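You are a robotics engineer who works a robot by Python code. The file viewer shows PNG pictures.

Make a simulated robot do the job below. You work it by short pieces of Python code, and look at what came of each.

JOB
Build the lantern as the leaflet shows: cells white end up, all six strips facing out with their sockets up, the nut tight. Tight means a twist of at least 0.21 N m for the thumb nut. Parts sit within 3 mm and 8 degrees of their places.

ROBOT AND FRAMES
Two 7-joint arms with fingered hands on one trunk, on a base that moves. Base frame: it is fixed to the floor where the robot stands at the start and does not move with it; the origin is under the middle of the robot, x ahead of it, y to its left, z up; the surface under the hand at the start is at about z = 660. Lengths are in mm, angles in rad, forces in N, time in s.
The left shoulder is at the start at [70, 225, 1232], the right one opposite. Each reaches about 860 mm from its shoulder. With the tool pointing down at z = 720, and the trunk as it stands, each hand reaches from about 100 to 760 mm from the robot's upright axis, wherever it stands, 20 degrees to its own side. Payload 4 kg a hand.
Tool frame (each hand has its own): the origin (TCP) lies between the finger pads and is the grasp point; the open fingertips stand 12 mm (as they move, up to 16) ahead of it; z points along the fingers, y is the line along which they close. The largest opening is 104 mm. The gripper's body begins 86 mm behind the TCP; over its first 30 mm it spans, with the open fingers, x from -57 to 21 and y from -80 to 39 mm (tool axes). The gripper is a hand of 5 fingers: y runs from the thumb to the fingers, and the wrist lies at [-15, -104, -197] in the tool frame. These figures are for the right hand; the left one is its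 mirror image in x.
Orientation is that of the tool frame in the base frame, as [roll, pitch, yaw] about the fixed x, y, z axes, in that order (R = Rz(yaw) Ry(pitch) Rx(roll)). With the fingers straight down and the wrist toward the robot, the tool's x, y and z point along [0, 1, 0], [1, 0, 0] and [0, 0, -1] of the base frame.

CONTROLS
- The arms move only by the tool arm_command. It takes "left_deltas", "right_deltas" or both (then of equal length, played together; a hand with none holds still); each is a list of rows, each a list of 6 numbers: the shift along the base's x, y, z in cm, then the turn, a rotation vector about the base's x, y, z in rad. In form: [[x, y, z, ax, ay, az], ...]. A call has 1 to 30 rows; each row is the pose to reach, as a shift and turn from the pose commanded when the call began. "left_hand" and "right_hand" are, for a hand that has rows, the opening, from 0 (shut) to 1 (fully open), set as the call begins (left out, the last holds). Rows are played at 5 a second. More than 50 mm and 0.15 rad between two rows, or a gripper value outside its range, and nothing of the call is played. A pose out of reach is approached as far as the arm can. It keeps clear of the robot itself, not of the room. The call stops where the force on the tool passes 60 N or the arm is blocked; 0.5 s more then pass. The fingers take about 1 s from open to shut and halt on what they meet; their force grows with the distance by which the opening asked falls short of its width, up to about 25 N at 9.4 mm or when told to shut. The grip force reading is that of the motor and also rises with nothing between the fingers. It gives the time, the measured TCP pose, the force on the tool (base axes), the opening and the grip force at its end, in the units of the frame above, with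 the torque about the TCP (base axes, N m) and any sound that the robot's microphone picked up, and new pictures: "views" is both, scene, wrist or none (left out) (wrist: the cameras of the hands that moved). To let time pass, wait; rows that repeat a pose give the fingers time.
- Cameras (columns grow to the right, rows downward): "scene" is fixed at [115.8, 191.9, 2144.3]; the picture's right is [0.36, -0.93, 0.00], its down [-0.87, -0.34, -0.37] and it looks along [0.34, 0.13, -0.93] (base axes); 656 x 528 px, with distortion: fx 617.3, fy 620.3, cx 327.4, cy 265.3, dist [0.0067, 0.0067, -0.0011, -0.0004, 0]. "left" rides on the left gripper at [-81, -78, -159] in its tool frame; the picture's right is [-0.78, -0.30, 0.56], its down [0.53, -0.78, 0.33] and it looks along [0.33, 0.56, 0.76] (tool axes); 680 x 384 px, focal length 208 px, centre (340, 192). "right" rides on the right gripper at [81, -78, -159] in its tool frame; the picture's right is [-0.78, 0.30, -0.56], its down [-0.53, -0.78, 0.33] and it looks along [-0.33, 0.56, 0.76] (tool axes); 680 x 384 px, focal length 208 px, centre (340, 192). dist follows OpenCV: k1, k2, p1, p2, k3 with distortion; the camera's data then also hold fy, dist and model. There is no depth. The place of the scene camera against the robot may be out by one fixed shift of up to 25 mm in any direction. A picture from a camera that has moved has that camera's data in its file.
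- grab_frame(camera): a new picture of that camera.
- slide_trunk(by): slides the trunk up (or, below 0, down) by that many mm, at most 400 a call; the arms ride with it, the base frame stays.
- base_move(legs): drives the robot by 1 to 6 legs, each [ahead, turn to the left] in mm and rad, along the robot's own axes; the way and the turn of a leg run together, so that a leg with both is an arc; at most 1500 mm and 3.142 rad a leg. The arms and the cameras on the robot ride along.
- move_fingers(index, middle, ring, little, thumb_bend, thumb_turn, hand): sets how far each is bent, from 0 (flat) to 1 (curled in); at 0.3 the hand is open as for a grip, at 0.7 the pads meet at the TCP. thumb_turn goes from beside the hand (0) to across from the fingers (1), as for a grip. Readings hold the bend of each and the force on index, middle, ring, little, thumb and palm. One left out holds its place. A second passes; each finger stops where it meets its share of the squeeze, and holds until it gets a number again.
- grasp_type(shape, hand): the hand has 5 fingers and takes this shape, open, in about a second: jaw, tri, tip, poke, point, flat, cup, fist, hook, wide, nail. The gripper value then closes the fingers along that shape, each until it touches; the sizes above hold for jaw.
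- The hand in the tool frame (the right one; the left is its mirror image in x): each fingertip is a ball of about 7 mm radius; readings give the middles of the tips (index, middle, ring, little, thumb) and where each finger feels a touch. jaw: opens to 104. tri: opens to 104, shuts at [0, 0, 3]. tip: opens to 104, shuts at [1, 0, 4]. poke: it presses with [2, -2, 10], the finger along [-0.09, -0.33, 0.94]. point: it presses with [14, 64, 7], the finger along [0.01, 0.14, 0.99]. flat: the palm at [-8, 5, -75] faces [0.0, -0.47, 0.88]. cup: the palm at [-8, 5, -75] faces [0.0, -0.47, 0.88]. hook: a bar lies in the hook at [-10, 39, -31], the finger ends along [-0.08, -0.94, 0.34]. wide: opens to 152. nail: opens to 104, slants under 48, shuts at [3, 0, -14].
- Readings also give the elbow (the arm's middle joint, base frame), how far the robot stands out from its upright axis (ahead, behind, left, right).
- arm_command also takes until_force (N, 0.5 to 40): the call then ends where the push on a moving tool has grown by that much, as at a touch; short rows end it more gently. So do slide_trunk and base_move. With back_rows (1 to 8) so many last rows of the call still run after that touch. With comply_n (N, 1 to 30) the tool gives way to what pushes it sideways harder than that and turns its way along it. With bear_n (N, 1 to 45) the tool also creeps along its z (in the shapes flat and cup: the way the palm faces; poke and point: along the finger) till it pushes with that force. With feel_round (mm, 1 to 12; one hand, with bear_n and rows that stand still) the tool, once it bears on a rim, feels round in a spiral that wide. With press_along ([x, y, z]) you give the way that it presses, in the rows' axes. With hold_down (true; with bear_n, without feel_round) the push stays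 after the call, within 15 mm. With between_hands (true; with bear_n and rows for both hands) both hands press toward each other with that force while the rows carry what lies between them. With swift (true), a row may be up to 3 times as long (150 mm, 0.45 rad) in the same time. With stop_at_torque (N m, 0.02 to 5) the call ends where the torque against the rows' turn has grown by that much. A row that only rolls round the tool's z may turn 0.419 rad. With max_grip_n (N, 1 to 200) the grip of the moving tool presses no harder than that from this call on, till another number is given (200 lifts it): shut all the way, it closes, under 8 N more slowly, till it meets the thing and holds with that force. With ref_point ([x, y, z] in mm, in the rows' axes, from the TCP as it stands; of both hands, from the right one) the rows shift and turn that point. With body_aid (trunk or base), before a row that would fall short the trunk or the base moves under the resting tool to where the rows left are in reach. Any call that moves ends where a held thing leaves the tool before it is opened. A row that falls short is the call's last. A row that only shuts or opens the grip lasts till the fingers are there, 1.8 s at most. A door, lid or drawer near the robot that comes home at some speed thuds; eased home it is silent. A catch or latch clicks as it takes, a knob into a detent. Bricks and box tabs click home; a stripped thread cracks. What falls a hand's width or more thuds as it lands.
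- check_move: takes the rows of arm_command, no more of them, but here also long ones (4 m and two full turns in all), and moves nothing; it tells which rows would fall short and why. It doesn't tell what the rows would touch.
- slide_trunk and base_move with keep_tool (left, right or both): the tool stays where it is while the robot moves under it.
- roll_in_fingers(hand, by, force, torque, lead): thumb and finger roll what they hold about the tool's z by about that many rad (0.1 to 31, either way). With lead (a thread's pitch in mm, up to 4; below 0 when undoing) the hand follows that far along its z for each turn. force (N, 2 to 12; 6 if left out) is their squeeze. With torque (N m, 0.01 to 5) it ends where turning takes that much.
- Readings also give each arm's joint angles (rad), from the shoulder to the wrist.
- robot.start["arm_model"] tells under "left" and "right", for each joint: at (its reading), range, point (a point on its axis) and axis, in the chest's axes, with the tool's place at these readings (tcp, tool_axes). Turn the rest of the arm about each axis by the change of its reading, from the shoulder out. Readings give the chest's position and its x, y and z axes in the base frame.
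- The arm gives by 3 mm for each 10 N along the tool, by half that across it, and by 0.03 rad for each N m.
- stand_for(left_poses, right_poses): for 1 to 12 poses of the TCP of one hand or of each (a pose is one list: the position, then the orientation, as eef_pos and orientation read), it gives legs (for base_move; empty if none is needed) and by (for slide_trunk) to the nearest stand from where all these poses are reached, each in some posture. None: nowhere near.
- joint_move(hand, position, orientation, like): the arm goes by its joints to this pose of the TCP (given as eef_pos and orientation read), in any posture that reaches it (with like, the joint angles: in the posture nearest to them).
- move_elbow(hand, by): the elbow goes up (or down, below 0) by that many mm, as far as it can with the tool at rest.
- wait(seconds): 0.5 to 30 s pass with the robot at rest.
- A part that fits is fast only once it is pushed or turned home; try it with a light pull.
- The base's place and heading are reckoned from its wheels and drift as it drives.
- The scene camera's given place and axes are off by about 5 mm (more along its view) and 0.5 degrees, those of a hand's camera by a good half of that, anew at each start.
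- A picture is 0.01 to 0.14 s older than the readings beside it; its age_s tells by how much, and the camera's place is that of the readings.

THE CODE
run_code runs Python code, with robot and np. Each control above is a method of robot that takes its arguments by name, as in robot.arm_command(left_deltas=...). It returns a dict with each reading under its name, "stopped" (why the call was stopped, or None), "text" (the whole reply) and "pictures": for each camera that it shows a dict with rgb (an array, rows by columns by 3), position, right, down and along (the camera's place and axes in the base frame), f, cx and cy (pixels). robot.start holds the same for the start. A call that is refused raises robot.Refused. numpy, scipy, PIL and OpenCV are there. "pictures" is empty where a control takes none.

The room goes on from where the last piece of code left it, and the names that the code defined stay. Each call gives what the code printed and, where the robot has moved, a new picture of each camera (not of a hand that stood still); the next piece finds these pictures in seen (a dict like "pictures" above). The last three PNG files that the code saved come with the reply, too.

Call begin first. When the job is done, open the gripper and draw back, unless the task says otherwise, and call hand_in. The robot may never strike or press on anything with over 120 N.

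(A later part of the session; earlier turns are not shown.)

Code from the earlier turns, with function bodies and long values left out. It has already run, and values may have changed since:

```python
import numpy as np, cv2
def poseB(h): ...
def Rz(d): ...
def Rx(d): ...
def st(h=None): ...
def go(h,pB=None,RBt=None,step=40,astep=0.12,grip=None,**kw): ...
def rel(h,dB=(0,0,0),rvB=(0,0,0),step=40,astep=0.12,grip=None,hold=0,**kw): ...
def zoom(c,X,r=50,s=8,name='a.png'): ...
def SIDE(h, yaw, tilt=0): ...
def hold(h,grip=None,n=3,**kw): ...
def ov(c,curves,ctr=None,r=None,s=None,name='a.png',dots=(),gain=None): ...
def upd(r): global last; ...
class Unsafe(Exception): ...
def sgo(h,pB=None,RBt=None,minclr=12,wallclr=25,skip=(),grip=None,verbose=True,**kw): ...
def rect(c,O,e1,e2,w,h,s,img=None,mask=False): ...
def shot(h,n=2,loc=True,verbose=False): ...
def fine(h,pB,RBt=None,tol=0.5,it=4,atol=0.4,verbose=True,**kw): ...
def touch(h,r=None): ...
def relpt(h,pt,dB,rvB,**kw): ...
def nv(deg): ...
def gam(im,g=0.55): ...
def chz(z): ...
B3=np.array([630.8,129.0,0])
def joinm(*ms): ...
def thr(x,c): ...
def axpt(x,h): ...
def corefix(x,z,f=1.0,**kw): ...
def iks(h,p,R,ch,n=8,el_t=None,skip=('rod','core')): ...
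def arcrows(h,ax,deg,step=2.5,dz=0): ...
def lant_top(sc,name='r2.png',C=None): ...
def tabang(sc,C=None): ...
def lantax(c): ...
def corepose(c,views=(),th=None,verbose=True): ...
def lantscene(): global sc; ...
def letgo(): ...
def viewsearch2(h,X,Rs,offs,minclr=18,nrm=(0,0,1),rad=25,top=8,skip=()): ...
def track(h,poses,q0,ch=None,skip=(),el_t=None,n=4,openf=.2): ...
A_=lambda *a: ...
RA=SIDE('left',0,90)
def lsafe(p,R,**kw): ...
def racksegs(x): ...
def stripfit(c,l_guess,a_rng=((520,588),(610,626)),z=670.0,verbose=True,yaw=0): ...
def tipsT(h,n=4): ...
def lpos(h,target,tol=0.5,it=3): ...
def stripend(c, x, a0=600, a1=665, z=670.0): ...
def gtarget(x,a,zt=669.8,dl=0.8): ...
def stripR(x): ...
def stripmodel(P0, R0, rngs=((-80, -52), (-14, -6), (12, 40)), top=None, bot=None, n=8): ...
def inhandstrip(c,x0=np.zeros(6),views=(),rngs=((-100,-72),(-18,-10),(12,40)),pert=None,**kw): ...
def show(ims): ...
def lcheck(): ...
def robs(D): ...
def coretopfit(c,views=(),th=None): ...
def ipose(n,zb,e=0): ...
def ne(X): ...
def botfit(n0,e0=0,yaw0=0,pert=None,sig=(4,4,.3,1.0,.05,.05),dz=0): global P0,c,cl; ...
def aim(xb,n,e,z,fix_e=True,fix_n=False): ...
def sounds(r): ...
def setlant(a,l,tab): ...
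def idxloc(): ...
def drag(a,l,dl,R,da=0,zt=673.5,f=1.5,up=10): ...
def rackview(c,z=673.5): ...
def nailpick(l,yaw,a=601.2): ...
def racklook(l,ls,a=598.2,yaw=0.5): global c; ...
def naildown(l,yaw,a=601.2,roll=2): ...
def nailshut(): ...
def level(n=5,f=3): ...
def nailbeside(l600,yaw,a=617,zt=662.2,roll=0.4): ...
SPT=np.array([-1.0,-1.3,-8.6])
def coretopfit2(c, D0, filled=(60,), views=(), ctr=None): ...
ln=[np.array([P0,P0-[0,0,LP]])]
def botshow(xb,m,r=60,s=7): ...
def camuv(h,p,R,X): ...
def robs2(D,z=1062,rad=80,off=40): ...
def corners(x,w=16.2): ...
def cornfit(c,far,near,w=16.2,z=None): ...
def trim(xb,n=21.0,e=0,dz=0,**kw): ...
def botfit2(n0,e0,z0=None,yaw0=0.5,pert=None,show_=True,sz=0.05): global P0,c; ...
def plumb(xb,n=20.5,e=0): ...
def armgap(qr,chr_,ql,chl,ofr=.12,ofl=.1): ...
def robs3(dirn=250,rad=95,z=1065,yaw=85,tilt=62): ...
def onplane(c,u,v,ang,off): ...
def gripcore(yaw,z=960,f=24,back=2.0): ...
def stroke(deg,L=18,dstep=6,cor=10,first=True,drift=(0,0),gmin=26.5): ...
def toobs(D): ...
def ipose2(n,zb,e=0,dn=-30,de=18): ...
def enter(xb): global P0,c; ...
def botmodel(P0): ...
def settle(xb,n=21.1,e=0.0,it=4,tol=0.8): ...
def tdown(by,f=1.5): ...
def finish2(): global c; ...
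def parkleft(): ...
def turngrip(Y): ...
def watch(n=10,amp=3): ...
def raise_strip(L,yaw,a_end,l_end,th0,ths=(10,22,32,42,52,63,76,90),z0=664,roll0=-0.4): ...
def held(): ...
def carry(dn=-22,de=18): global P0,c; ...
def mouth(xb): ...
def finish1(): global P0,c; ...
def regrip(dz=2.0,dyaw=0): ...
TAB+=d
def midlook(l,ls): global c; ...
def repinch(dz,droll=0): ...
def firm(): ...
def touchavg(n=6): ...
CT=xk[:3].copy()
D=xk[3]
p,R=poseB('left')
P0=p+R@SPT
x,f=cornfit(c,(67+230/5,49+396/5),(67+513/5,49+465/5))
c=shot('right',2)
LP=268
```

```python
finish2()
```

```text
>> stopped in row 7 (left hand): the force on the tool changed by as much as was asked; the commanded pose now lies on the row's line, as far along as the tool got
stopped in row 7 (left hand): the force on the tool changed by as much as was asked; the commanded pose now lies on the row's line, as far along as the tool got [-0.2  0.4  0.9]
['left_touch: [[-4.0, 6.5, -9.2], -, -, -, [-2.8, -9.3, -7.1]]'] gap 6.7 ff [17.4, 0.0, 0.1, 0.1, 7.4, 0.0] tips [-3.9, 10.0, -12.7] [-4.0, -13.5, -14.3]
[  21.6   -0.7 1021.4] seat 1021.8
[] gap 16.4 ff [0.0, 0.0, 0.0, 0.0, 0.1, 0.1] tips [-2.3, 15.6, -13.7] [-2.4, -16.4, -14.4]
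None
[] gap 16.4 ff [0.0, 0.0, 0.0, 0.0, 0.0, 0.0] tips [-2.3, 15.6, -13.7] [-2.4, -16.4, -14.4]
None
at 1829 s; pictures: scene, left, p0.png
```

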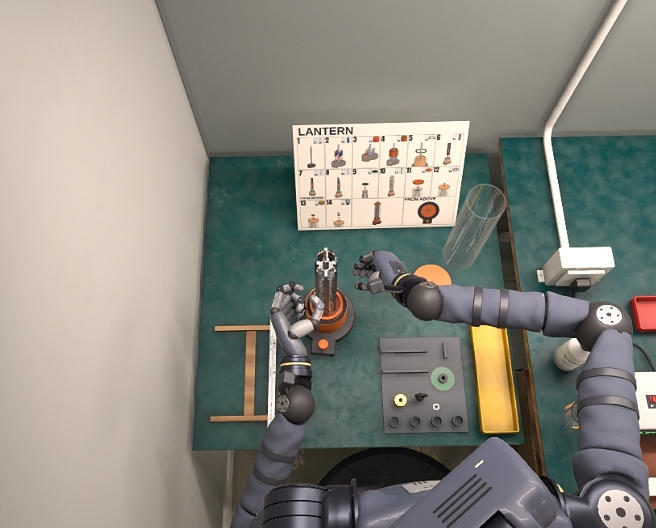

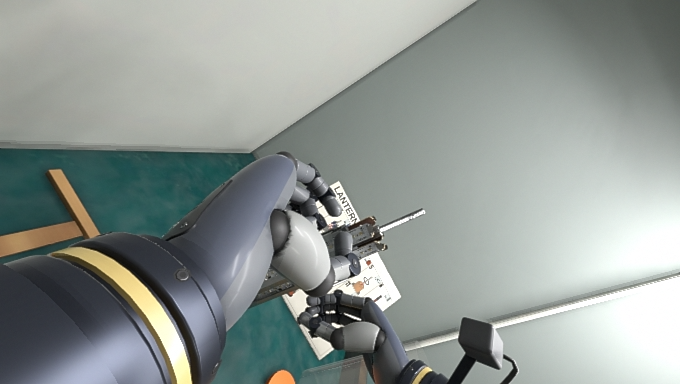

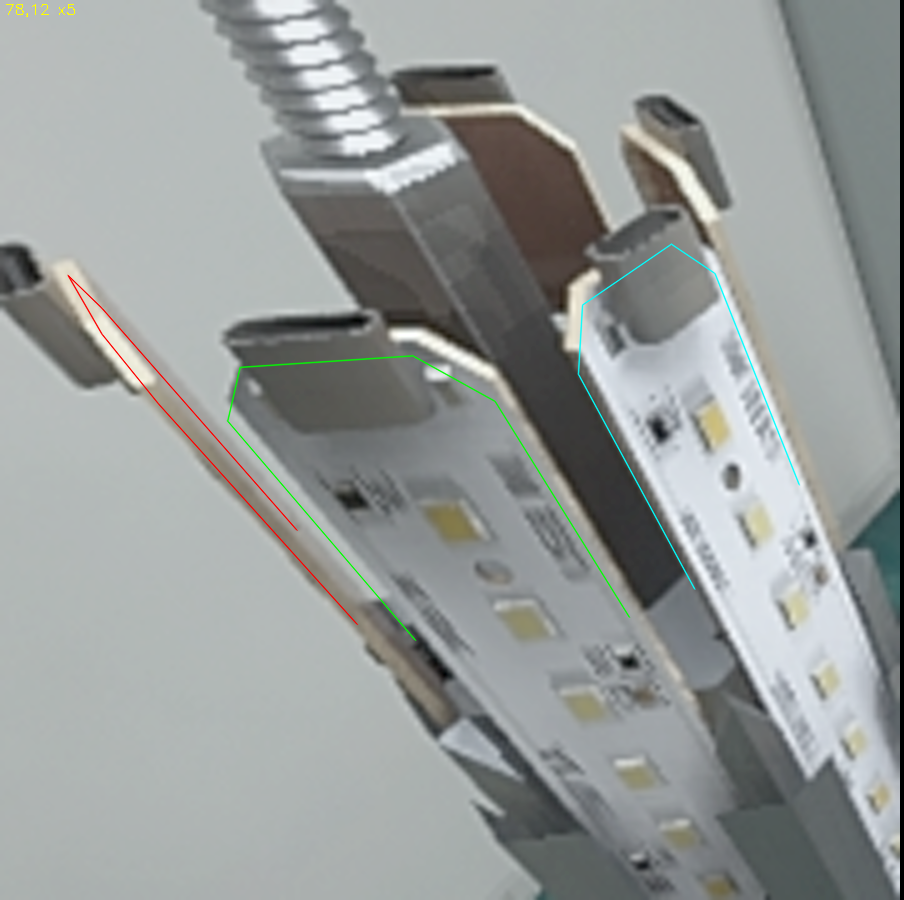

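```python
parkleft()
sgo('left',A_(490,320,730),Rz(0)@Rx(0)@RA,skip=('strips','table'),grip=0.19,minclr=10,wallclr=10);print(lcheck())
drag(490,275.5-4,40,Rz(0)@Rx(-3)@RA)
o=midlook(335,[(305,0)])
```

```text
left [569.4 340.6 849.4] elb [123. 268. 860.] plan [124. 250. 860.] [(24, 'core', 34, 0.1), (45, 'rod', 34, 0.1)]
left [491.3 318.3 731.2] elb [176. 245. 860.] [(58, 'core', 51), (79, 'rod', 51)]
[175.71 245.25 860.4 ]
left [486.2 255.8 675.8] elb [166. 207. 855.] [(19, 'core', 51), (39, 'rod', 51)]
tips [[489.4 270.7 689.7]
 [487.3 236.  692.4]]
  >> stopped in row 10 (left hand): the force on the tool changed by as much as was asked; the commanded pose now lies on the row's line, as far along as the tool got
stopped in row 10 (left hand): the force on the tool changed by as much as was asked; the commanded pose now lies on the row's line, as far along as the tool got [488.1 269.8 680.5] [-0.3 -0.1  0. ]
['left_touch: [[-6.4, 21.2, -7.0], -, -, -, -]'] gap 19.8 ff [0.5, 0.0, 0.1, 0.1, 0.0, 0.0] tips [-3.5, 17.0, -13.8] [-1.4, -17.8, -14.9]
[488.4 270.  680. ] [-0.7  0.4  3.3]
None [489.6 309.8 681.7] [-0.2 -2.2  3.3]
['left_touch: [[-6.1, 14.3, -7.3], -, -, -, -]'] gap 20.2 ff [2.9, 0.0, 0.0, 0.0, 0.0, 0.1] tips [-3.5, 17.0, -13.8] [-1.4, -17.8, -14.9]
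left [491.9 335.4 702.4] elb [171. 255. 859.] [(72, 'core', 51), (75, 'wall', 2)]
strip [305.52  -0.49  16.87] score 23
at 1847 s; pictures: scene, left, p1.png
```

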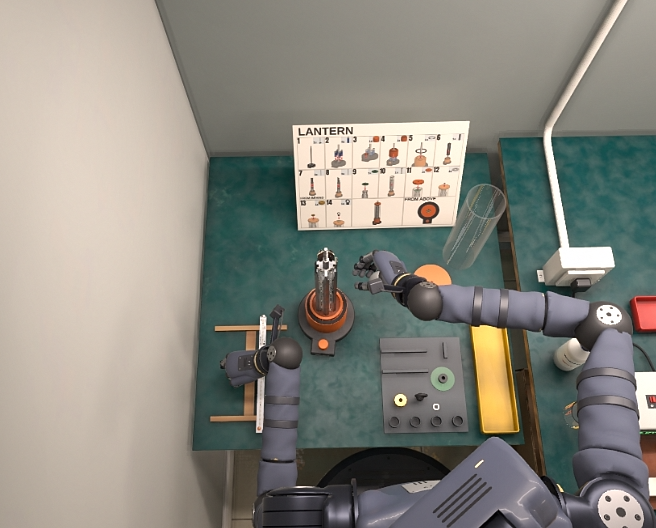

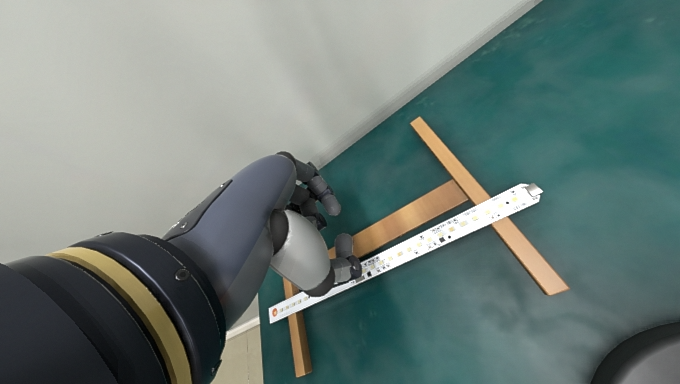

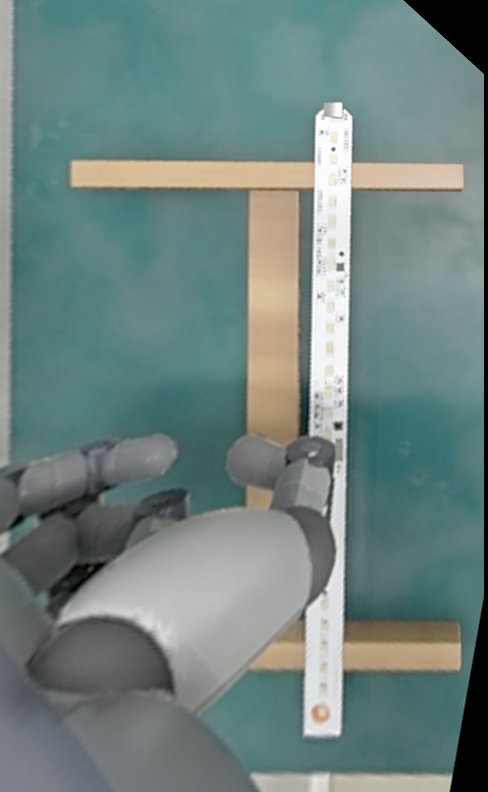

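```python
drag(497,301-4,36,Rz(0)@Rx(-3)@RA)
o=midlook(352,[(325,0)])
x=o[0];
if abs(x[2]-16.5)<0.8 and abs(x[0]-325)<6:
    drag(497,x[0]-103*np.tan(np.radians(x[1]))-4,36,Rz(0)@Rx(-3)@RA)
    o=midlook(372,[(x[0]+26,x[1])])
```

```text
left [493.4 278.  674.3] elb [171. 219. 857.] [(31, 'core', 51), (51, 'rod', 51)]
tips [[497.8 295.6 686.8]
 [495.9 259.6 690.4]]
  >> stopped in row 11 (left hand): the force on the tool changed by as much as was asked; the commanded pose now lies on the row's line, as far along as the tool got
stopped in row 11 (left hand): the force on the tool changed by as much as was asked; the commanded pose now lies on the row's line, as far along as the tool got [497.6 293.8 681.3] [ 0.1 -0.1  1. ]
['left_touch: [[-5.7, 20.7, -7.9], -, -, -, -]'] gap 20.1 ff [1.3, 0.0, 0.0, 0.0, 0.0, 0.0] tips [-3.5, 17.3, -14.4] [-1.4, -17.8, -14.9]
[497.7 294.  681.2] [-1.9  1.7  2.3]
None [496.5 331.3 681.6] [ 0.1 -0.1  2.5]
['left_touch: [[-6.3, 16.8, -6.8], -, -, -, -]'] gap 20.1 ff [2.4, 0.0, 0.0, 0.0, 0.0, 0.1] tips [-3.5, 17.3, -14.4] [-1.4, -17.8, -14.9]
left [488.9 352.3 699.6] elb [166. 271. 867.] [(59, 'wall', 2), (89, 'core', 51)]
strip [321.93  -0.68  16.54] score 38
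left [494.7 299.5 674.8] elb [170. 244. 859.] [(48, 'core', 51), (68, 'rod', 51)]
tips [[496.8 319.3 689.9]
 [494.5 284.3 692.2]]
  >> stopped in row 11 (left hand): the force on the tool changed by as much as was asked; the commanded pose now lies on the row's line, as far along as the tool got
stopped in row 11 (left hand): the force on the tool changed by as much as was asked; the commanded pose now lies on the row's line, as far along as the tool got [496.2 320.4 680.2] [-0.2  1.2  1.8]
['left_touch: [[-4.4, 21.1, -6.9], -, -, -, -]'] gap 20.0 ff [1.8, 0.1, 0.1, 0.0, 0.1, 0.1] tips [-3.3, 16.8, -13.5] [-1.4, -17.8, -14.9]
[495.5 321.  680.7] [0.1 0.5 0.8]
None [494.4 357.  680. ] [ 0.3 -0.9 -0.2]
[] gap 20.7 ff [0.0, 0.0, 0.0, 0.0, 0.0, 0.1] tips [-1.8, 17.8, -12.8] [-1.4, -17.8, -14.9]
left [488.  372.1 698.8] elb [166. 282. 868.] [(37, 'wall', 2), (109, 'core', 51)]
strip [348.47  -0.1   14.8 ] score 20
at 1873 s; pictures: scene, left, p2.png, p3.png
```

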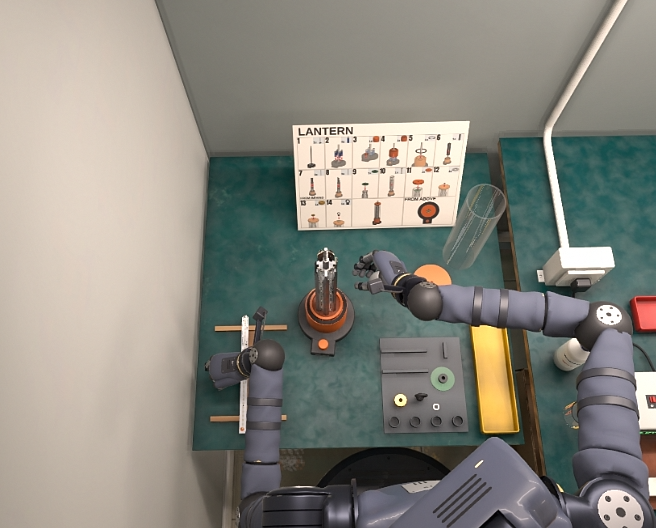

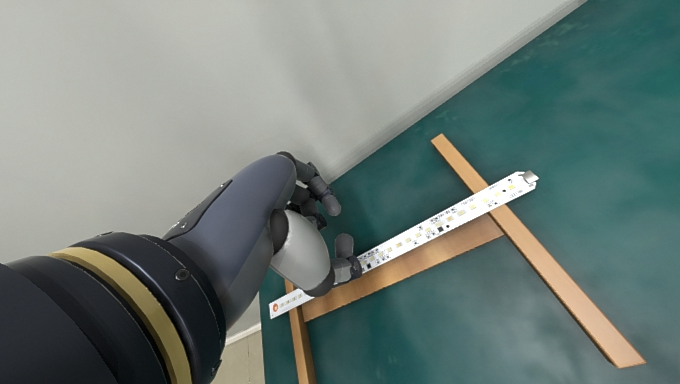

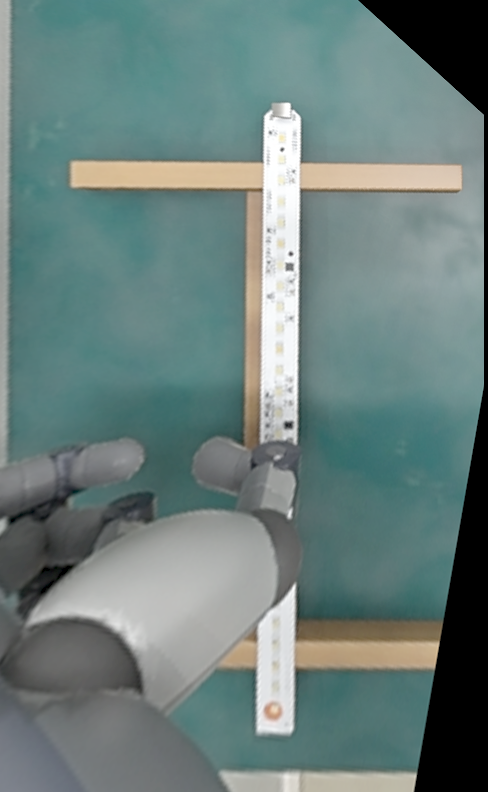

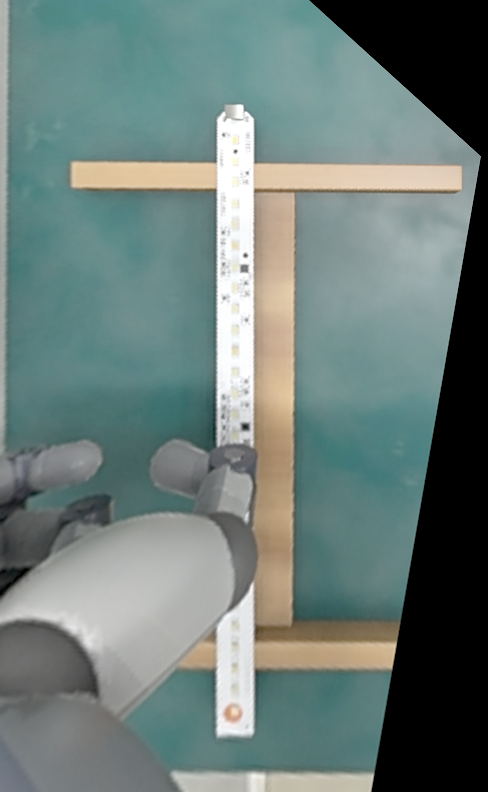

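```python
drag(500,343-4,24,Rz(0)@Rx(-3)@RA)
sgo('left',A_(490,365,720),Rz(0)@Rx(0.4)@RA,skip=('strips','table'),minclr=5,wallclr=5,step=15)
def gripcore(yaw,z=960,f=24,back=0.8):
    R=SIDE('right',yaw,0);G=B3+[0,0,z]-back*R[:,2]
    sgo('right',G-70*SIDE('right',yaw+12,0)[:,2],SIDE('right',yaw+4,0),minclr=8,grip=0.68)
    r=go('right',G-40*R[:,2],R,step=20,astep=0.1,until_force=4)
    if r['stopped']:raise Unsafe('stop')
    c=shot('right',1);r=rel('right',G-c['tool'][0],step=8,until_force=3,hold=1)
    if r['stopped']:raise Unsafe('stop')
    c=fine('right',G,None,tol=0.8,it=1)
    r=hold('right',0.0,n=8,max_grip_n=f);touch('right');st('right')
turngrip(D-90)
```

```text
left [499.4 323.  677.2] elb [176. 254. 860.] [(65, 'core', 51), (83, 'lant', 51)]
tips [[499.9 338.  689.4]
 [499.1 303.5 692.8]]
  >> stopped in row 11 (left hand): the force on the tool changed by as much as was asked; the commanded pose now lies on the row's line, as far along as the tool got
stopped in row 11 (left hand): the force on the tool changed by as much as was asked; the commanded pose now lies on the row's line, as far along as the tool got [500.9 338.2 680.9] [-0.7 -1.   0.7]
['left_touch: [[-5.8, 19.8, -7.5], -, -, -, -]'] gap 20.2 ff [0.8, 0.0, 0.0, 0.1, 0.1, 0.0] tips [-2.8, 16.7, -13.7] [-1.4, -17.8, -14.9]
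[501.5 337.4 680.2] [0.6 0.5 2.2]
None [501.3 362.8 679.8] [-0.9 -0.5  4. ]
['left_touch: [[-4.0, 17.8, -6.1], -, -, -, -]'] gap 20.1 ff [3.2, 0.0, 0.0, 0.0, 0.1, 0.1] tips [-1.6, 17.4, -12.6] [-1.4, -17.8, -14.9]
left [488.3 364.2 718.1] elb [170. 285. 868.] [(45, 'wall', 2), (101, 'core', 51)]
right [605.   44.1 959.8] elb [ 267. -349.  892.] [(59, 'core', 34), (75, 'psu', 64)]
[ 0.35  0.32 -1.    1.91 -0.78 -0.66  2.75]
right [605.5  74.  959.5] elb [ 262. -313.  879.] [(41, 'core', 34), (61, 'rod', 34)]
 fine [ 0.4  -0.12 -0.74] [0. 0. 0.] 53
 fine [ 0.32 -0.19  0.05] [0. 0. 0.] 53
['right_touch: [[8.9, 24.0, 8.4], [-10.6, 24.5, 10.5], [-27.8, 21.8, -2.0], -, [-0.1, -21.0, 3.3]]'] gap 32.5 ff [10.9, 7.4, 2.8, 0.0, 20.7, 0.1] tips [5.9, 23.0, 3.3] [1.0, -22.5, 1.9]
right B [627.98 139.85 960.1 ] z [0.513, 0.858, -0.004] y [0.858, -0.513, -0.002] F [-0.45 -0.03  0.7 ] T [-0.05, 0.02, -0.07] gap 32.5 gf 24.1 ff [10.9, 7.4, 2.8, 0.0, 20.7, 0.1] elb [ 275.85 -238.19  885.1 ] q [0.37, -0.02, -1.0, 1.63, -0.93, -0.71, 2.72]
at 1896 s; pictures: scene, right, left
```

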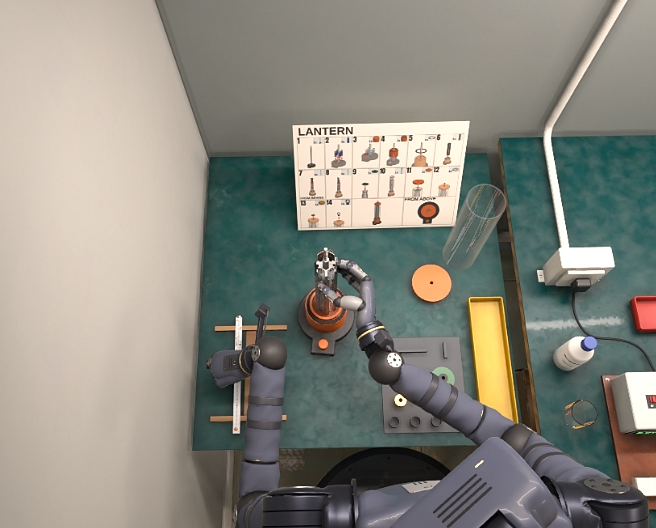

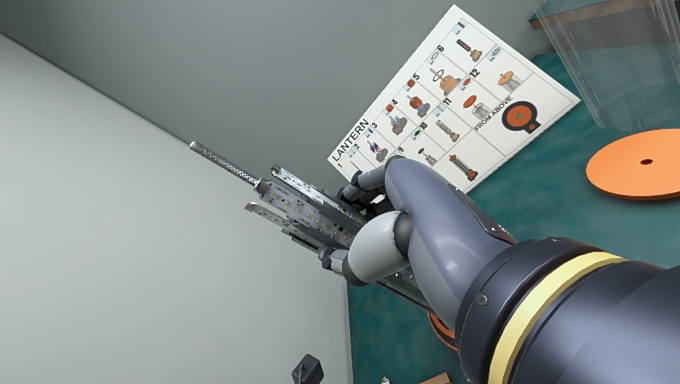

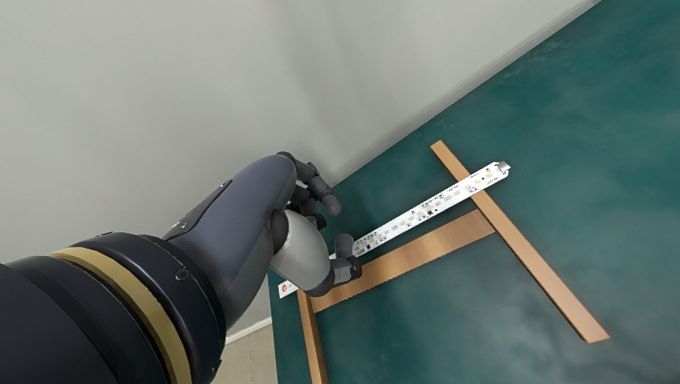

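```python
d=stroke(66,drift=(-0.3,-0.7));TAB+=d-5
letgo()
p,R=poseB('right');r=rel('right',-65*R[:,2],step=15,until_force=4);st('right');print(TAB,B3)
hold('right',0.12,n=3)
```

```text
4 [-1.4  1.5 -4.2] T 0.19 gap 32.5 ax [628.4 142.5 960.1]  [[3.5, 21.9, 6.1], [-14.1, 23.3, 10.8], [-28.1, 20.5, -1.3], -, [-0.3, -20.4, 0.8]]
10 [ -2.3   0.7 -10.2] T 0.6 gap 31.4 ax [627.9 143.5 961.6] 
16 [  0.8   0.1 -15. ] T 0.66 gap 31.0 ax [628.8 141.8 962.7]  [[2.8, 22.1, 7.2], [-13.6, 24.0, 9.7], [-28.3, 21.0, -1.0], -, [-1.8, -23.1, -1.7]]
22 [ -1.5   0.4 -15. ] T 0.48 gap 30.7 ax [629.1 143.6 965.3] 
28 [  1.    0.3 -16.7] T 0.5 gap 30.7 ax [628.1 144.1 966.1]  [[3.7, 22.8, 6.4], [-14.7, 24.1, 11.6], [-28.6, 22.0, 3.1], -, [-1.2, -23.1, -0.9]]
34 [ -0.   -0.6 -15.4] T 0.63 gap 30.8 ax [627.6 144.8 967.2] 
40 [ -1.2   1.2 -15.7] T 0.65 gap 30.6 ax [627.3 144.6 967.6]  [[5.9, 21.8, 9.2], [-14.8, 23.1, 10.2], [-28.2, 21.1, -1.4], -, [-1.1, -23.9, -2.2]]
46 [ -0.6   1.3 -14.7] T 0.56 gap 30.9 ax [627.2 145.9 970. ] 
52 [ -0.1  -0.4 -15.6] T 0.66 gap 30.9 ax [625.1 147.3 970.1]  [[5.1, 22.2, 9.2], [-15.1, 24.6, 10.5], [-28.1, 21.2, -0.9], -, [0.3, -23.1, -1.2]]
58 [ -0.5  -0.7 -16.3] T 0.58 gap 30.9 ax [623.7 145.5 971. ] 
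64 [ -0.5   1.  -13.2] T 0.75 gap 31.3 ax [622.9 146.  974.4]  [[5.8, 23.3, 9.3], [-14.0, 23.7, 10.9], [-28.4, 20.3, -0.9], -, [-1.6, -23.9, -1.8]]
66 [ -0.9   0.8 -16.2] T 0.45 gap 31.2 ax [621.5 146.5 973.5] 
 ease [ -0.1   0.3 -11.2] [0.16, -0.05, -0.17]
 ease [ 1.5  0.7 -5.8] [0.31, -0.11, -0.09]
 ease [ 1.6 -0.1  0. ] [0.43, -0.12, -0.13]
[621.04 147.07] 232.3
right B [656.31  91.29 970.9 ] z [-0.539, 0.842, -0.001] y [0.842, 0.539, -0.001] F [0.3 0.2 1.5] T [-0.03, -0.07, 0.02] gap 73.6 gf 0.1 ff [0.1, 0.1, 0.1, 0.0, 0.1, 0.0] elb [ 447.82 -322.7  1052.4 ] q [1.14, 0.24, -1.53, 0.97, -0.02, 0.78, 2.74]
232.3 [620.04 146.07   0.  ]
at 1919 s; pictures: scene, right
```

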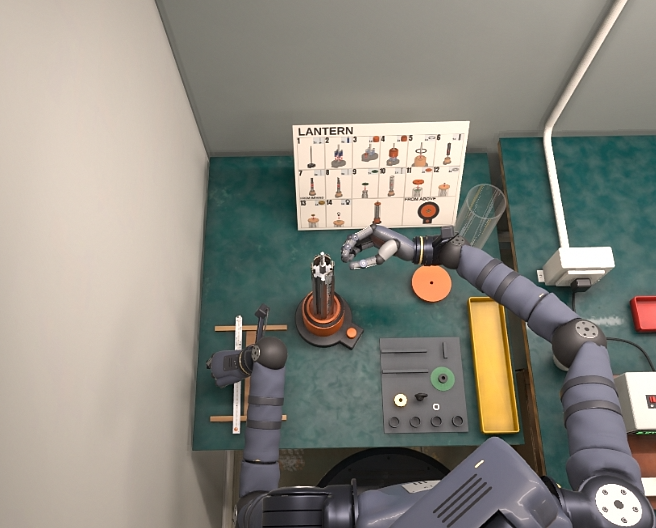

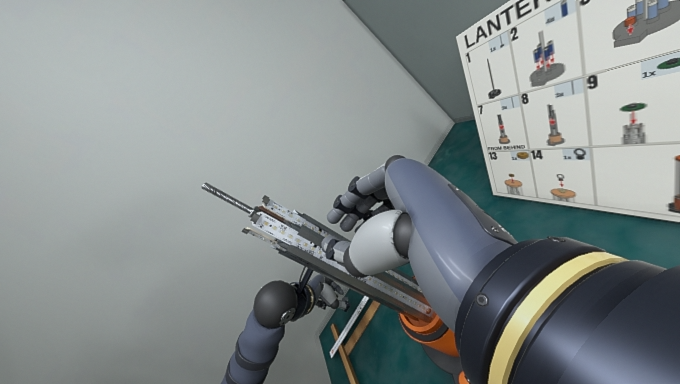

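```python
CT=np.r_[B3[:2],1004.5];D=TAB+274.5-360;print(D)
sgo('right',*robs3(235,135,1110,90,55),minclr=15,step=25,astep=0.1)
o=racklook(374,[(359,-1)],yaw=0)
```

```text
146.8
right [619.6  59.5 929.7] elb [ 469. -326. 1240.] [(47, 'core', 6), (68, 'rod', 6)]
left [598.4 374.4 692.1] elb [278. 271. 889.] [(38, 'wall', 2), (50, 'core', 65)]
strip [360.29  -0.29  16.85] score 22
at 1928 s; pictures: scene, right, left, p4.png
```

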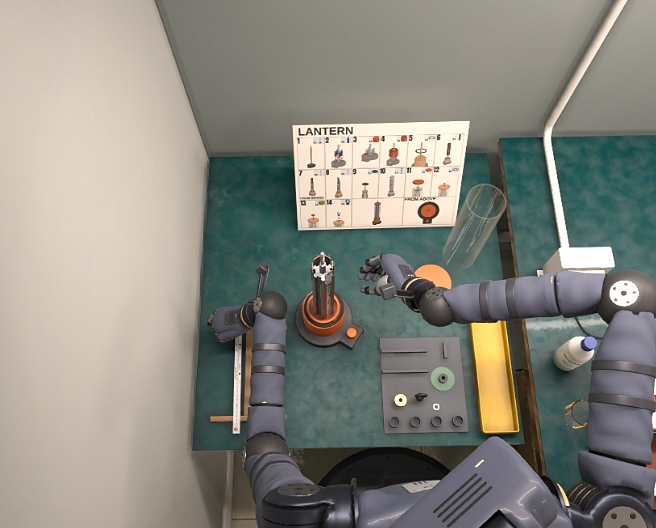

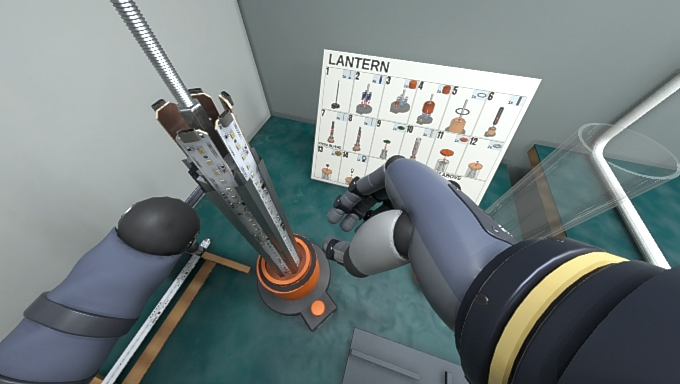

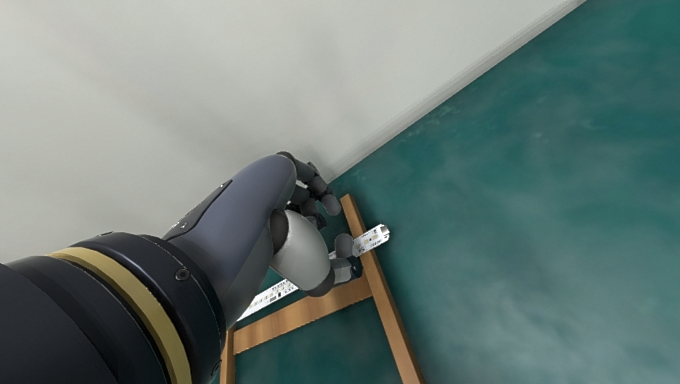

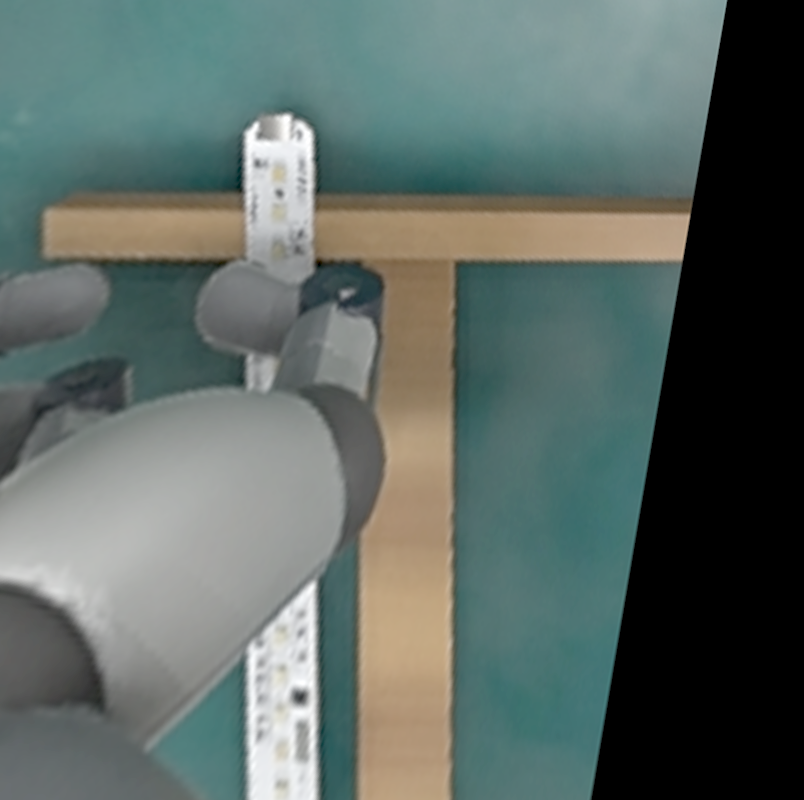

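```python
G=nailbeside(359.8,1.0,a=615.5,roll=1.0,zt=662.8)
r=hold('left',0.0,n=6,max_grip_n=5);touch('left');st('left');T=touchavg(3)
```

```text
left [611.8 360.2 672.6] elb [289. 255. 891.] [(34, 'core', 65), (51, 'wall', 2)]
[611.8 361.3 671.3] roll 1.5
None [614.3 359.7 663.2] [612.5 359.9 662.8]
[] gap 22.9 ff [0.0, 0.0, 0.0, 0.1, 0.0, 0.0] tips [-1.7, 19.1, -14.5] [-1.7, -18.6, -15.1]
roll 1.5 [[615.8 378.5 678.2]
 [616.3 340.8 677.8]]
['left_touch: [[-2.4, 7.0, -9.9], -, -, -, [-3.8, -9.6, -10.3]]'] gap 11.1 ff [5.9, 0.0, 0.0, 0.0, 6.7, 0.1] tips [-3.3, 12.4, -13.5] [-2.8, -13.6, -16.5]
left B [613.41 359.58 663.4 ] z [0.001, 0.021, -1.0] y [-0.018, 1.0, 0.021] F [ 0.39 -0.38  2.4 ] T [0.03, -0.0, 0.01] gap 11.1 gf 4.8 ff [5.9, 0.0, 0.0, 0.0, 6.7, 0.1] elb [290.75 252.99 891.2 ] q [0.38, 0.2, -0.1, 1.16, -0.44, -1.56, 1.63]
[[ -1.9   7.2  -9.8]
 [ -3.8  -9.1 -10.3]] 11.1 [6.0, 0.0, 0.0, 0.0, 6.8, 0.0]
at 1937 s; pictures: scene, left
```

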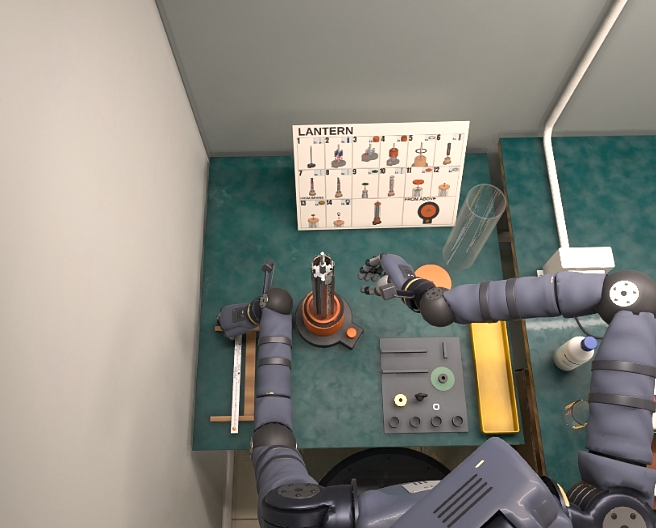

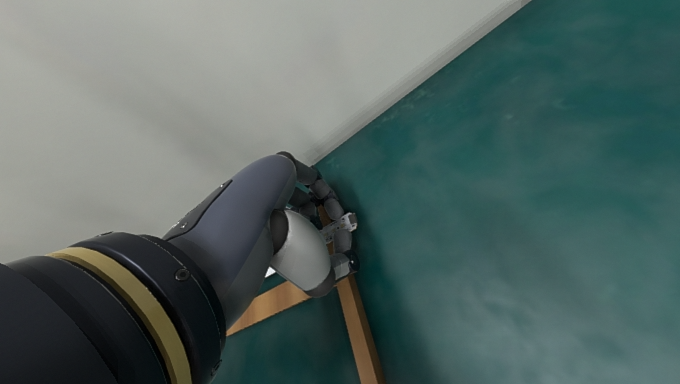

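```python
firm();T=touchavg(5)
c=shot('left',2);p,R=poseB('left');show([gam(zoom(c,p+R@SPT,r=50,s=8,name=None))])
```

```text
['left_touch: [[-2.1, 7.7, -9.2], -, -, -, [-2.0, -9.1, -8.3]]'] gap 11.0 ff [6.5, 0.1, 0.0, 0.1, 7.1, 0.0] tips [-3.3, 12.4, -13.5] [-2.8, -13.6, -16.5]
['left_touch: [[-2.5, 6.3, -8.7], -, -, -, [-1.9, -8.9, -9.0]]'] gap 10.4 ff [6.1, 0.1, 0.0, 0.0, 7.1, 0.1] tips [-3.3, 12.4, -13.5] [-3.3, -14.0, -14.9]
4.9
['left_touch: [[-2.0, 6.9, -9.1], -, -, -, [-2.1, -9.2, -9.1]]'] gap 10.4 ff [6.0, 0.0, 0.0, 0.0, 7.2, 0.0] tips [-3.3, 12.4, -13.5] [-3.3, -14.0, -14.9]
5.3
['left_touch: [[-2.1, 7.0, -9.6], -, -, -, [-1.1, -9.3, -8.5]]'] gap 10.4 ff [6.1, 0.0, 0.0, 0.0, 7.3, 0.1] tips [-3.3, 12.4, -13.5] [-3.3, -14.0, -14.9]
5.2
['left_touch: [[-2.5, 7.4, -8.5], -, -, -, [-1.6, -9.1, -9.3]]'] gap 10.4 ff [6.1, 0.1, 0.0, 0.0, 7.5, 0.1] tips [-3.3, 12.4, -13.5] [-3.3, -14.0, -14.9]
[[-2.1  7.2 -8.9]
 [-2.3 -8.9 -9. ]] 10.4 [6.1, 0.0, 0.1, 0.1, 7.6, 0.1]
at 1947 s; pictures: scene, left, p5.png
```

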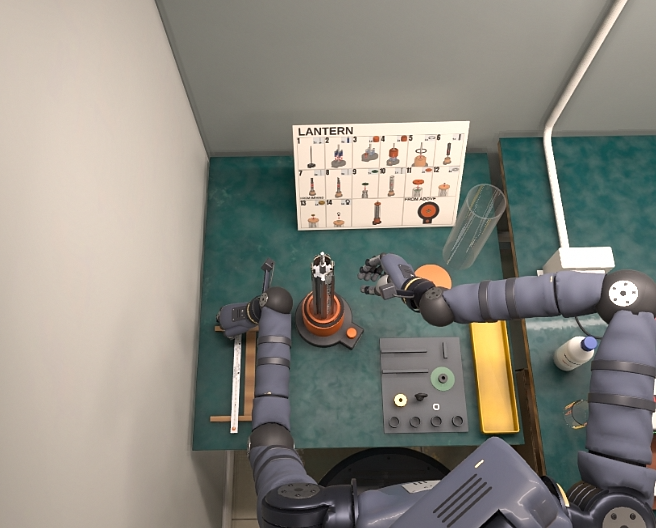

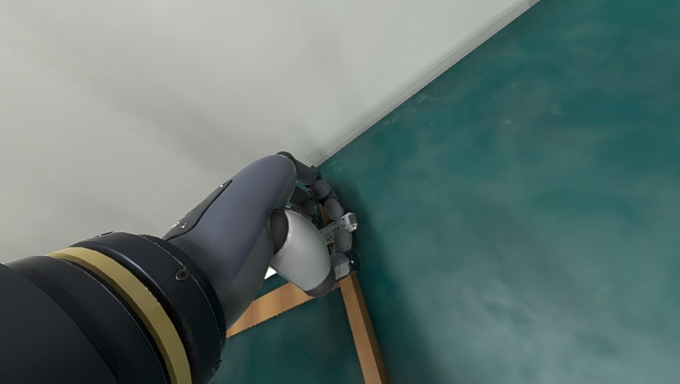

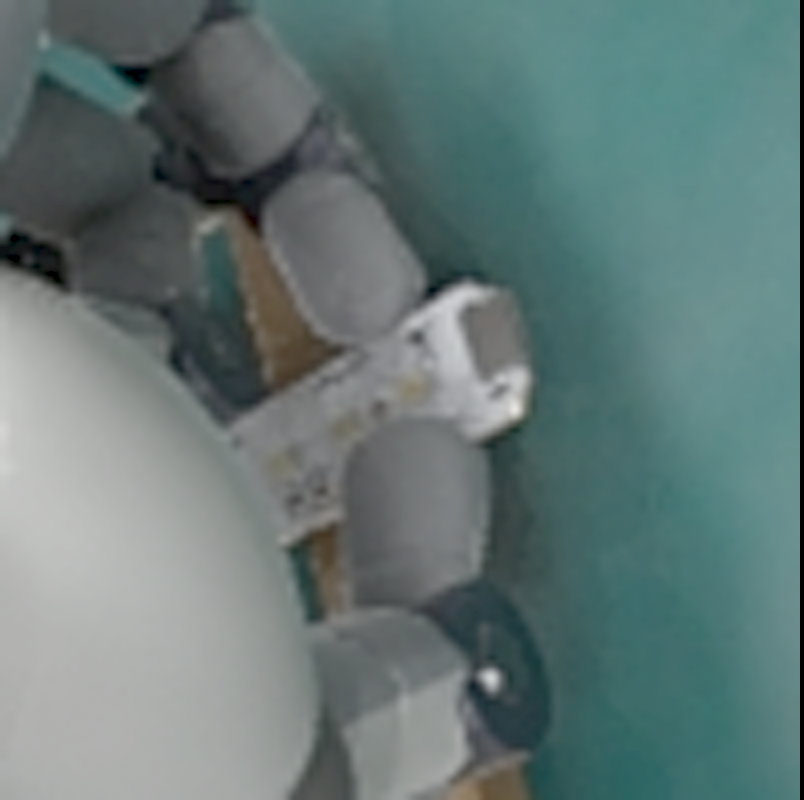

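```python
LP=269.5
raise_strip(LP,0,580,358,2,z0=665,roll0=-1.2)
c=shot('right',2);sc=shot('scene',2);p,R=poseB('left');P0=p+R@SPT;ln=[np.array([P0,P0-[0,0,LP]])]
show([ov(c,ln,ctr=P0-[0,0,LP*.6],r=110,s=4,name=None,gain=0.7)])
```

```text
10 [611. 362. 710.] elb [250. 268. 880.] 10.4 4.7 [6.2, 0.0, 0.0, 0.0, 8.1, 0.2] ['left_touch: [[-1.8, 7.6, -9.7], -, -, -, [-2.2, -8.6, -8.8]]']
22 [610. 360. 762.] elb [219. 270. 869.] 10.4 4.9 [6.4, 0.0, 0.0, 0.0, 8.4, 0.0] ['left_touch: [[-2.0, 7.4, -8.8], -, -, -, [-2.1, -9.1, -8.7]]']
32 [606. 360. 801.] elb [192. 279. 866.] 8.6 9.0 [8.9, 0.0, 0.0, 0.1, 7.6, 0.1] ['left_touch: [[-1.9, 5.4, -10.6], -, -, -, [-2.7, -10.3, -6.4]]']
42 [604. 360. 837.] elb [172. 281. 867.] 8.6 9.2 [9.8, 0.1, 0.0, 0.0, 7.5, 0.0] ['left_touch: [[-1.1, 5.1, -9.9], -, -, -, [-3.2, -9.6, -7.3]]']
52 [600. 359. 873.] elb [150. 277. 867.] 8.6 9.0 [9.6, 0.0, 0.0, 0.0, 7.5, 0.0] ['left_touch: [[-2.1, 5.2, -9.6], -, -, -, [-3.1, -10.7, -6.7]]']
  >> stopped in row 5 (left hand): the held thing left the tool; the commanded pose is now the measured one
Traceback (most recent call last):
  File "code367", line 2, in <module>
    raise_strip(LP,0,580,358,2,z0=665,roll0=-1.2)
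    ~~~~~~~~~~~^^^^^^^^^^^^^^^^^^^^^^^^^^^^^^^^^^
  File "code320", line 6, in raise_strip
    r=sgo('left',P1-R1@SPT,R1,minclr=5,wallclr=3,skip=('strips','table'),step=8,astep=0.04,verbose=False)
  File "code51", line 22, in sgo
    if r['stopped'] and 'until_force' not in kw: raise Unsafe('stopped '+r['stopped'])
                                                 ^^^^^^^^^^^^^^^^^^^^^^^^^^^^^^^^^^^^^
Unsafe: stopped stopped in row 5 (left hand): the held thing left the tool; the commanded pose is now the measured one
at 1956 s; pictures: scene, left
```

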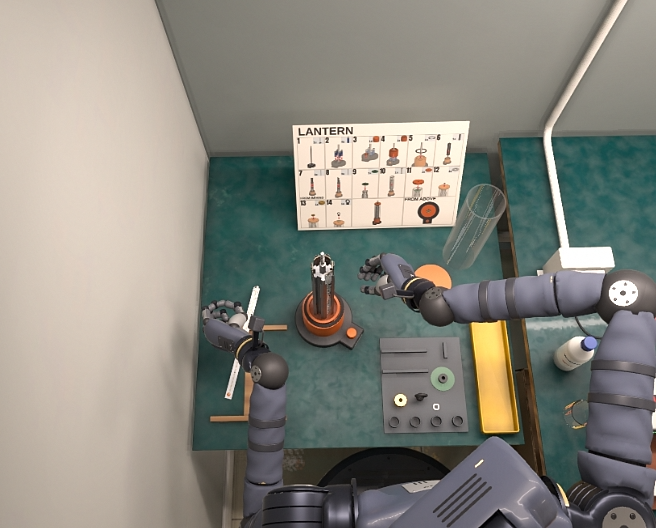

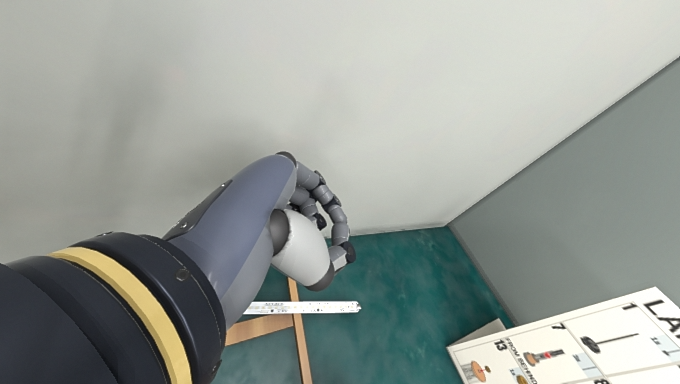

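```python
hold('left',0.22,n=3,max_grip_n=5)
sgo('left',A_(560,385,725),Rz(-6)@Rx(0.4)@RA,skip=('strips','table'),minclr=10,wallclr=10);print(lcheck())
c=shot('left',3);sc=shot('scene',2)
show([gam(rect(c,A_(760,450,671),A_(0,-1,0),A_(-1,0,0),220,380,2.3)),gam(rect(sc,A_(760,450,665),A_(0,-1,0),A_(-1,0,0),220,380,2.3))])
x=stripfit(c,345,a_rng=((575,594),(596,625)),z=673.3,yaw=-14)
```

```text
left [558.4 383.6 726. ] elb [225. 307. 882.] [(27, 'wall', 2), (90, 'core', 65)]
[225.2  307.05 881.8 ]
strip [340.29 -13.69  17.05] score 33
at 1960 s; pictures: scene, left, p6.png
```

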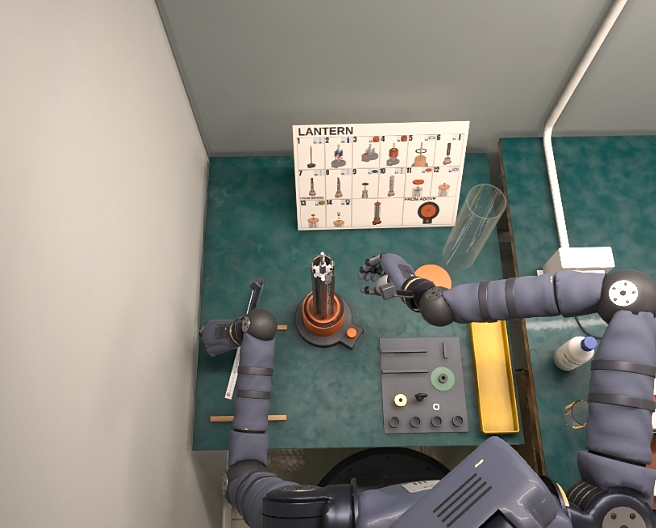

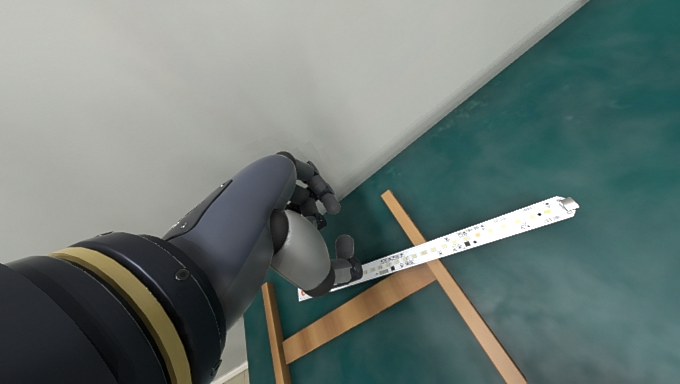

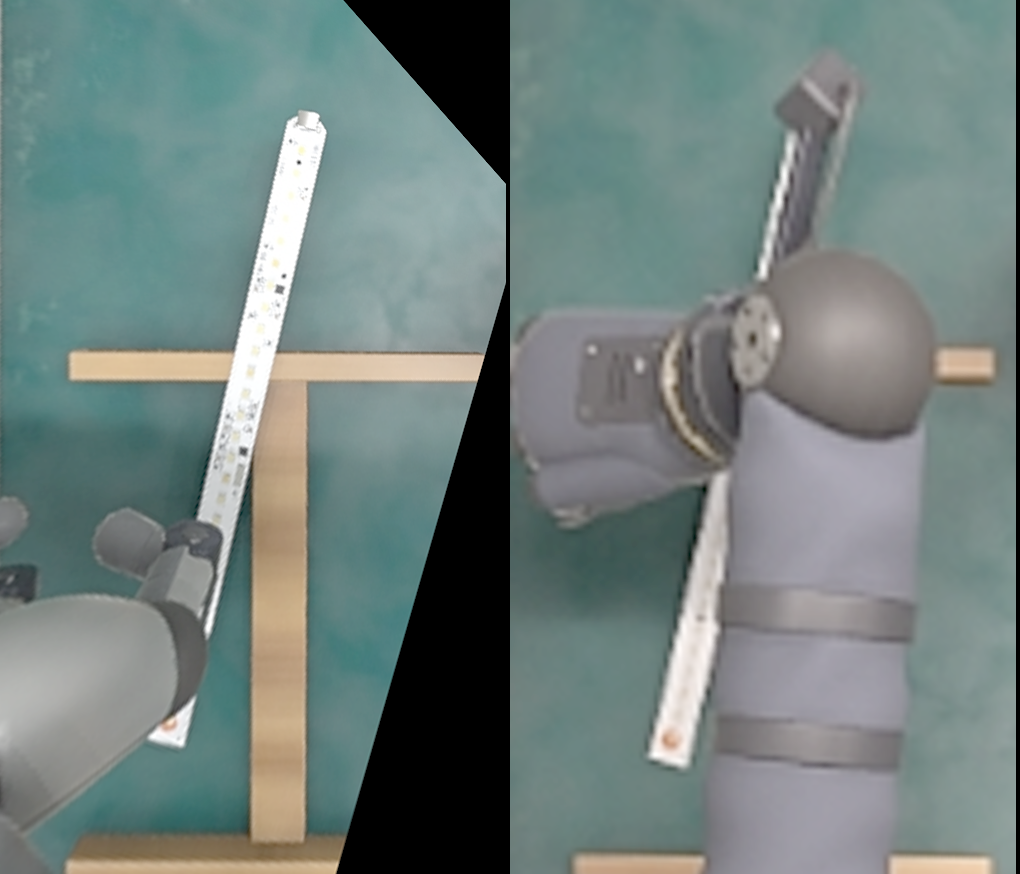

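```python
upd(robot.move_elbow(hand='left',by=-12));print(lcheck())
l575=x[0]-25*np.tan(np.radians(x[1]))
G=nailbeside(l575+25*np.tan(np.radians(-11)),-11,a=573,zt=661.0,roll=0.8);print(lcheck())
r=hold('left',0.0,n=6,max_grip_n=5);touch('left');held()
r=rel('left',[0,0,22],step=4,hold=1);touch('left');held()
c=shot('right',2);p,R=poseB('left');P0=p+R@SPT
show([gam(zoom(c,P0,r=80,s=5,name=None))])
```

```text
[222.37 281.82 875.9 ]
left [570.7 346.5 672.7] elb [225. 260. 870.] [(52, 'core', 51), (66, 'wall', 2)]
[570.2 345.9 668.3] roll 1.1
None [570.6 348.9 663.6] [570.  347.2 661. ]
[] gap 22.5 ff [0.0, 0.1, 0.0, 0.1, 0.0, 0.0] tips [-1.7, 20.0, -13.5] [-2.1, -19.2, -15.5]
roll 1.1 [[576.  368.  677.5]
 [569.1 329.3 678.7]]
[225.82 261.05 870.5 ]
['left_touch: [[1.2, 6.5, -7.0], -, -, -, [1.3, -8.7, -6.2]]'] gap 10.2 ff [5.6, 0.0, 0.0, 0.1, 5.5, 0.0] tips [-3.6, 12.4, -12.9] [-3.1, -15.4, -15.0]
['left_touch: [[0.9, 7.5, -7.2], -, -, -, [1.4, -9.4, -6.6]]'] gap 10.1 ff [5.4, 0.0, 0.0, 0.0, 5.4, 0.0] tips [-3.6, 12.4, -12.9] [-1.6, -15.7, -14.8]
at 1971 s; pictures: scene, left, p0.png
```

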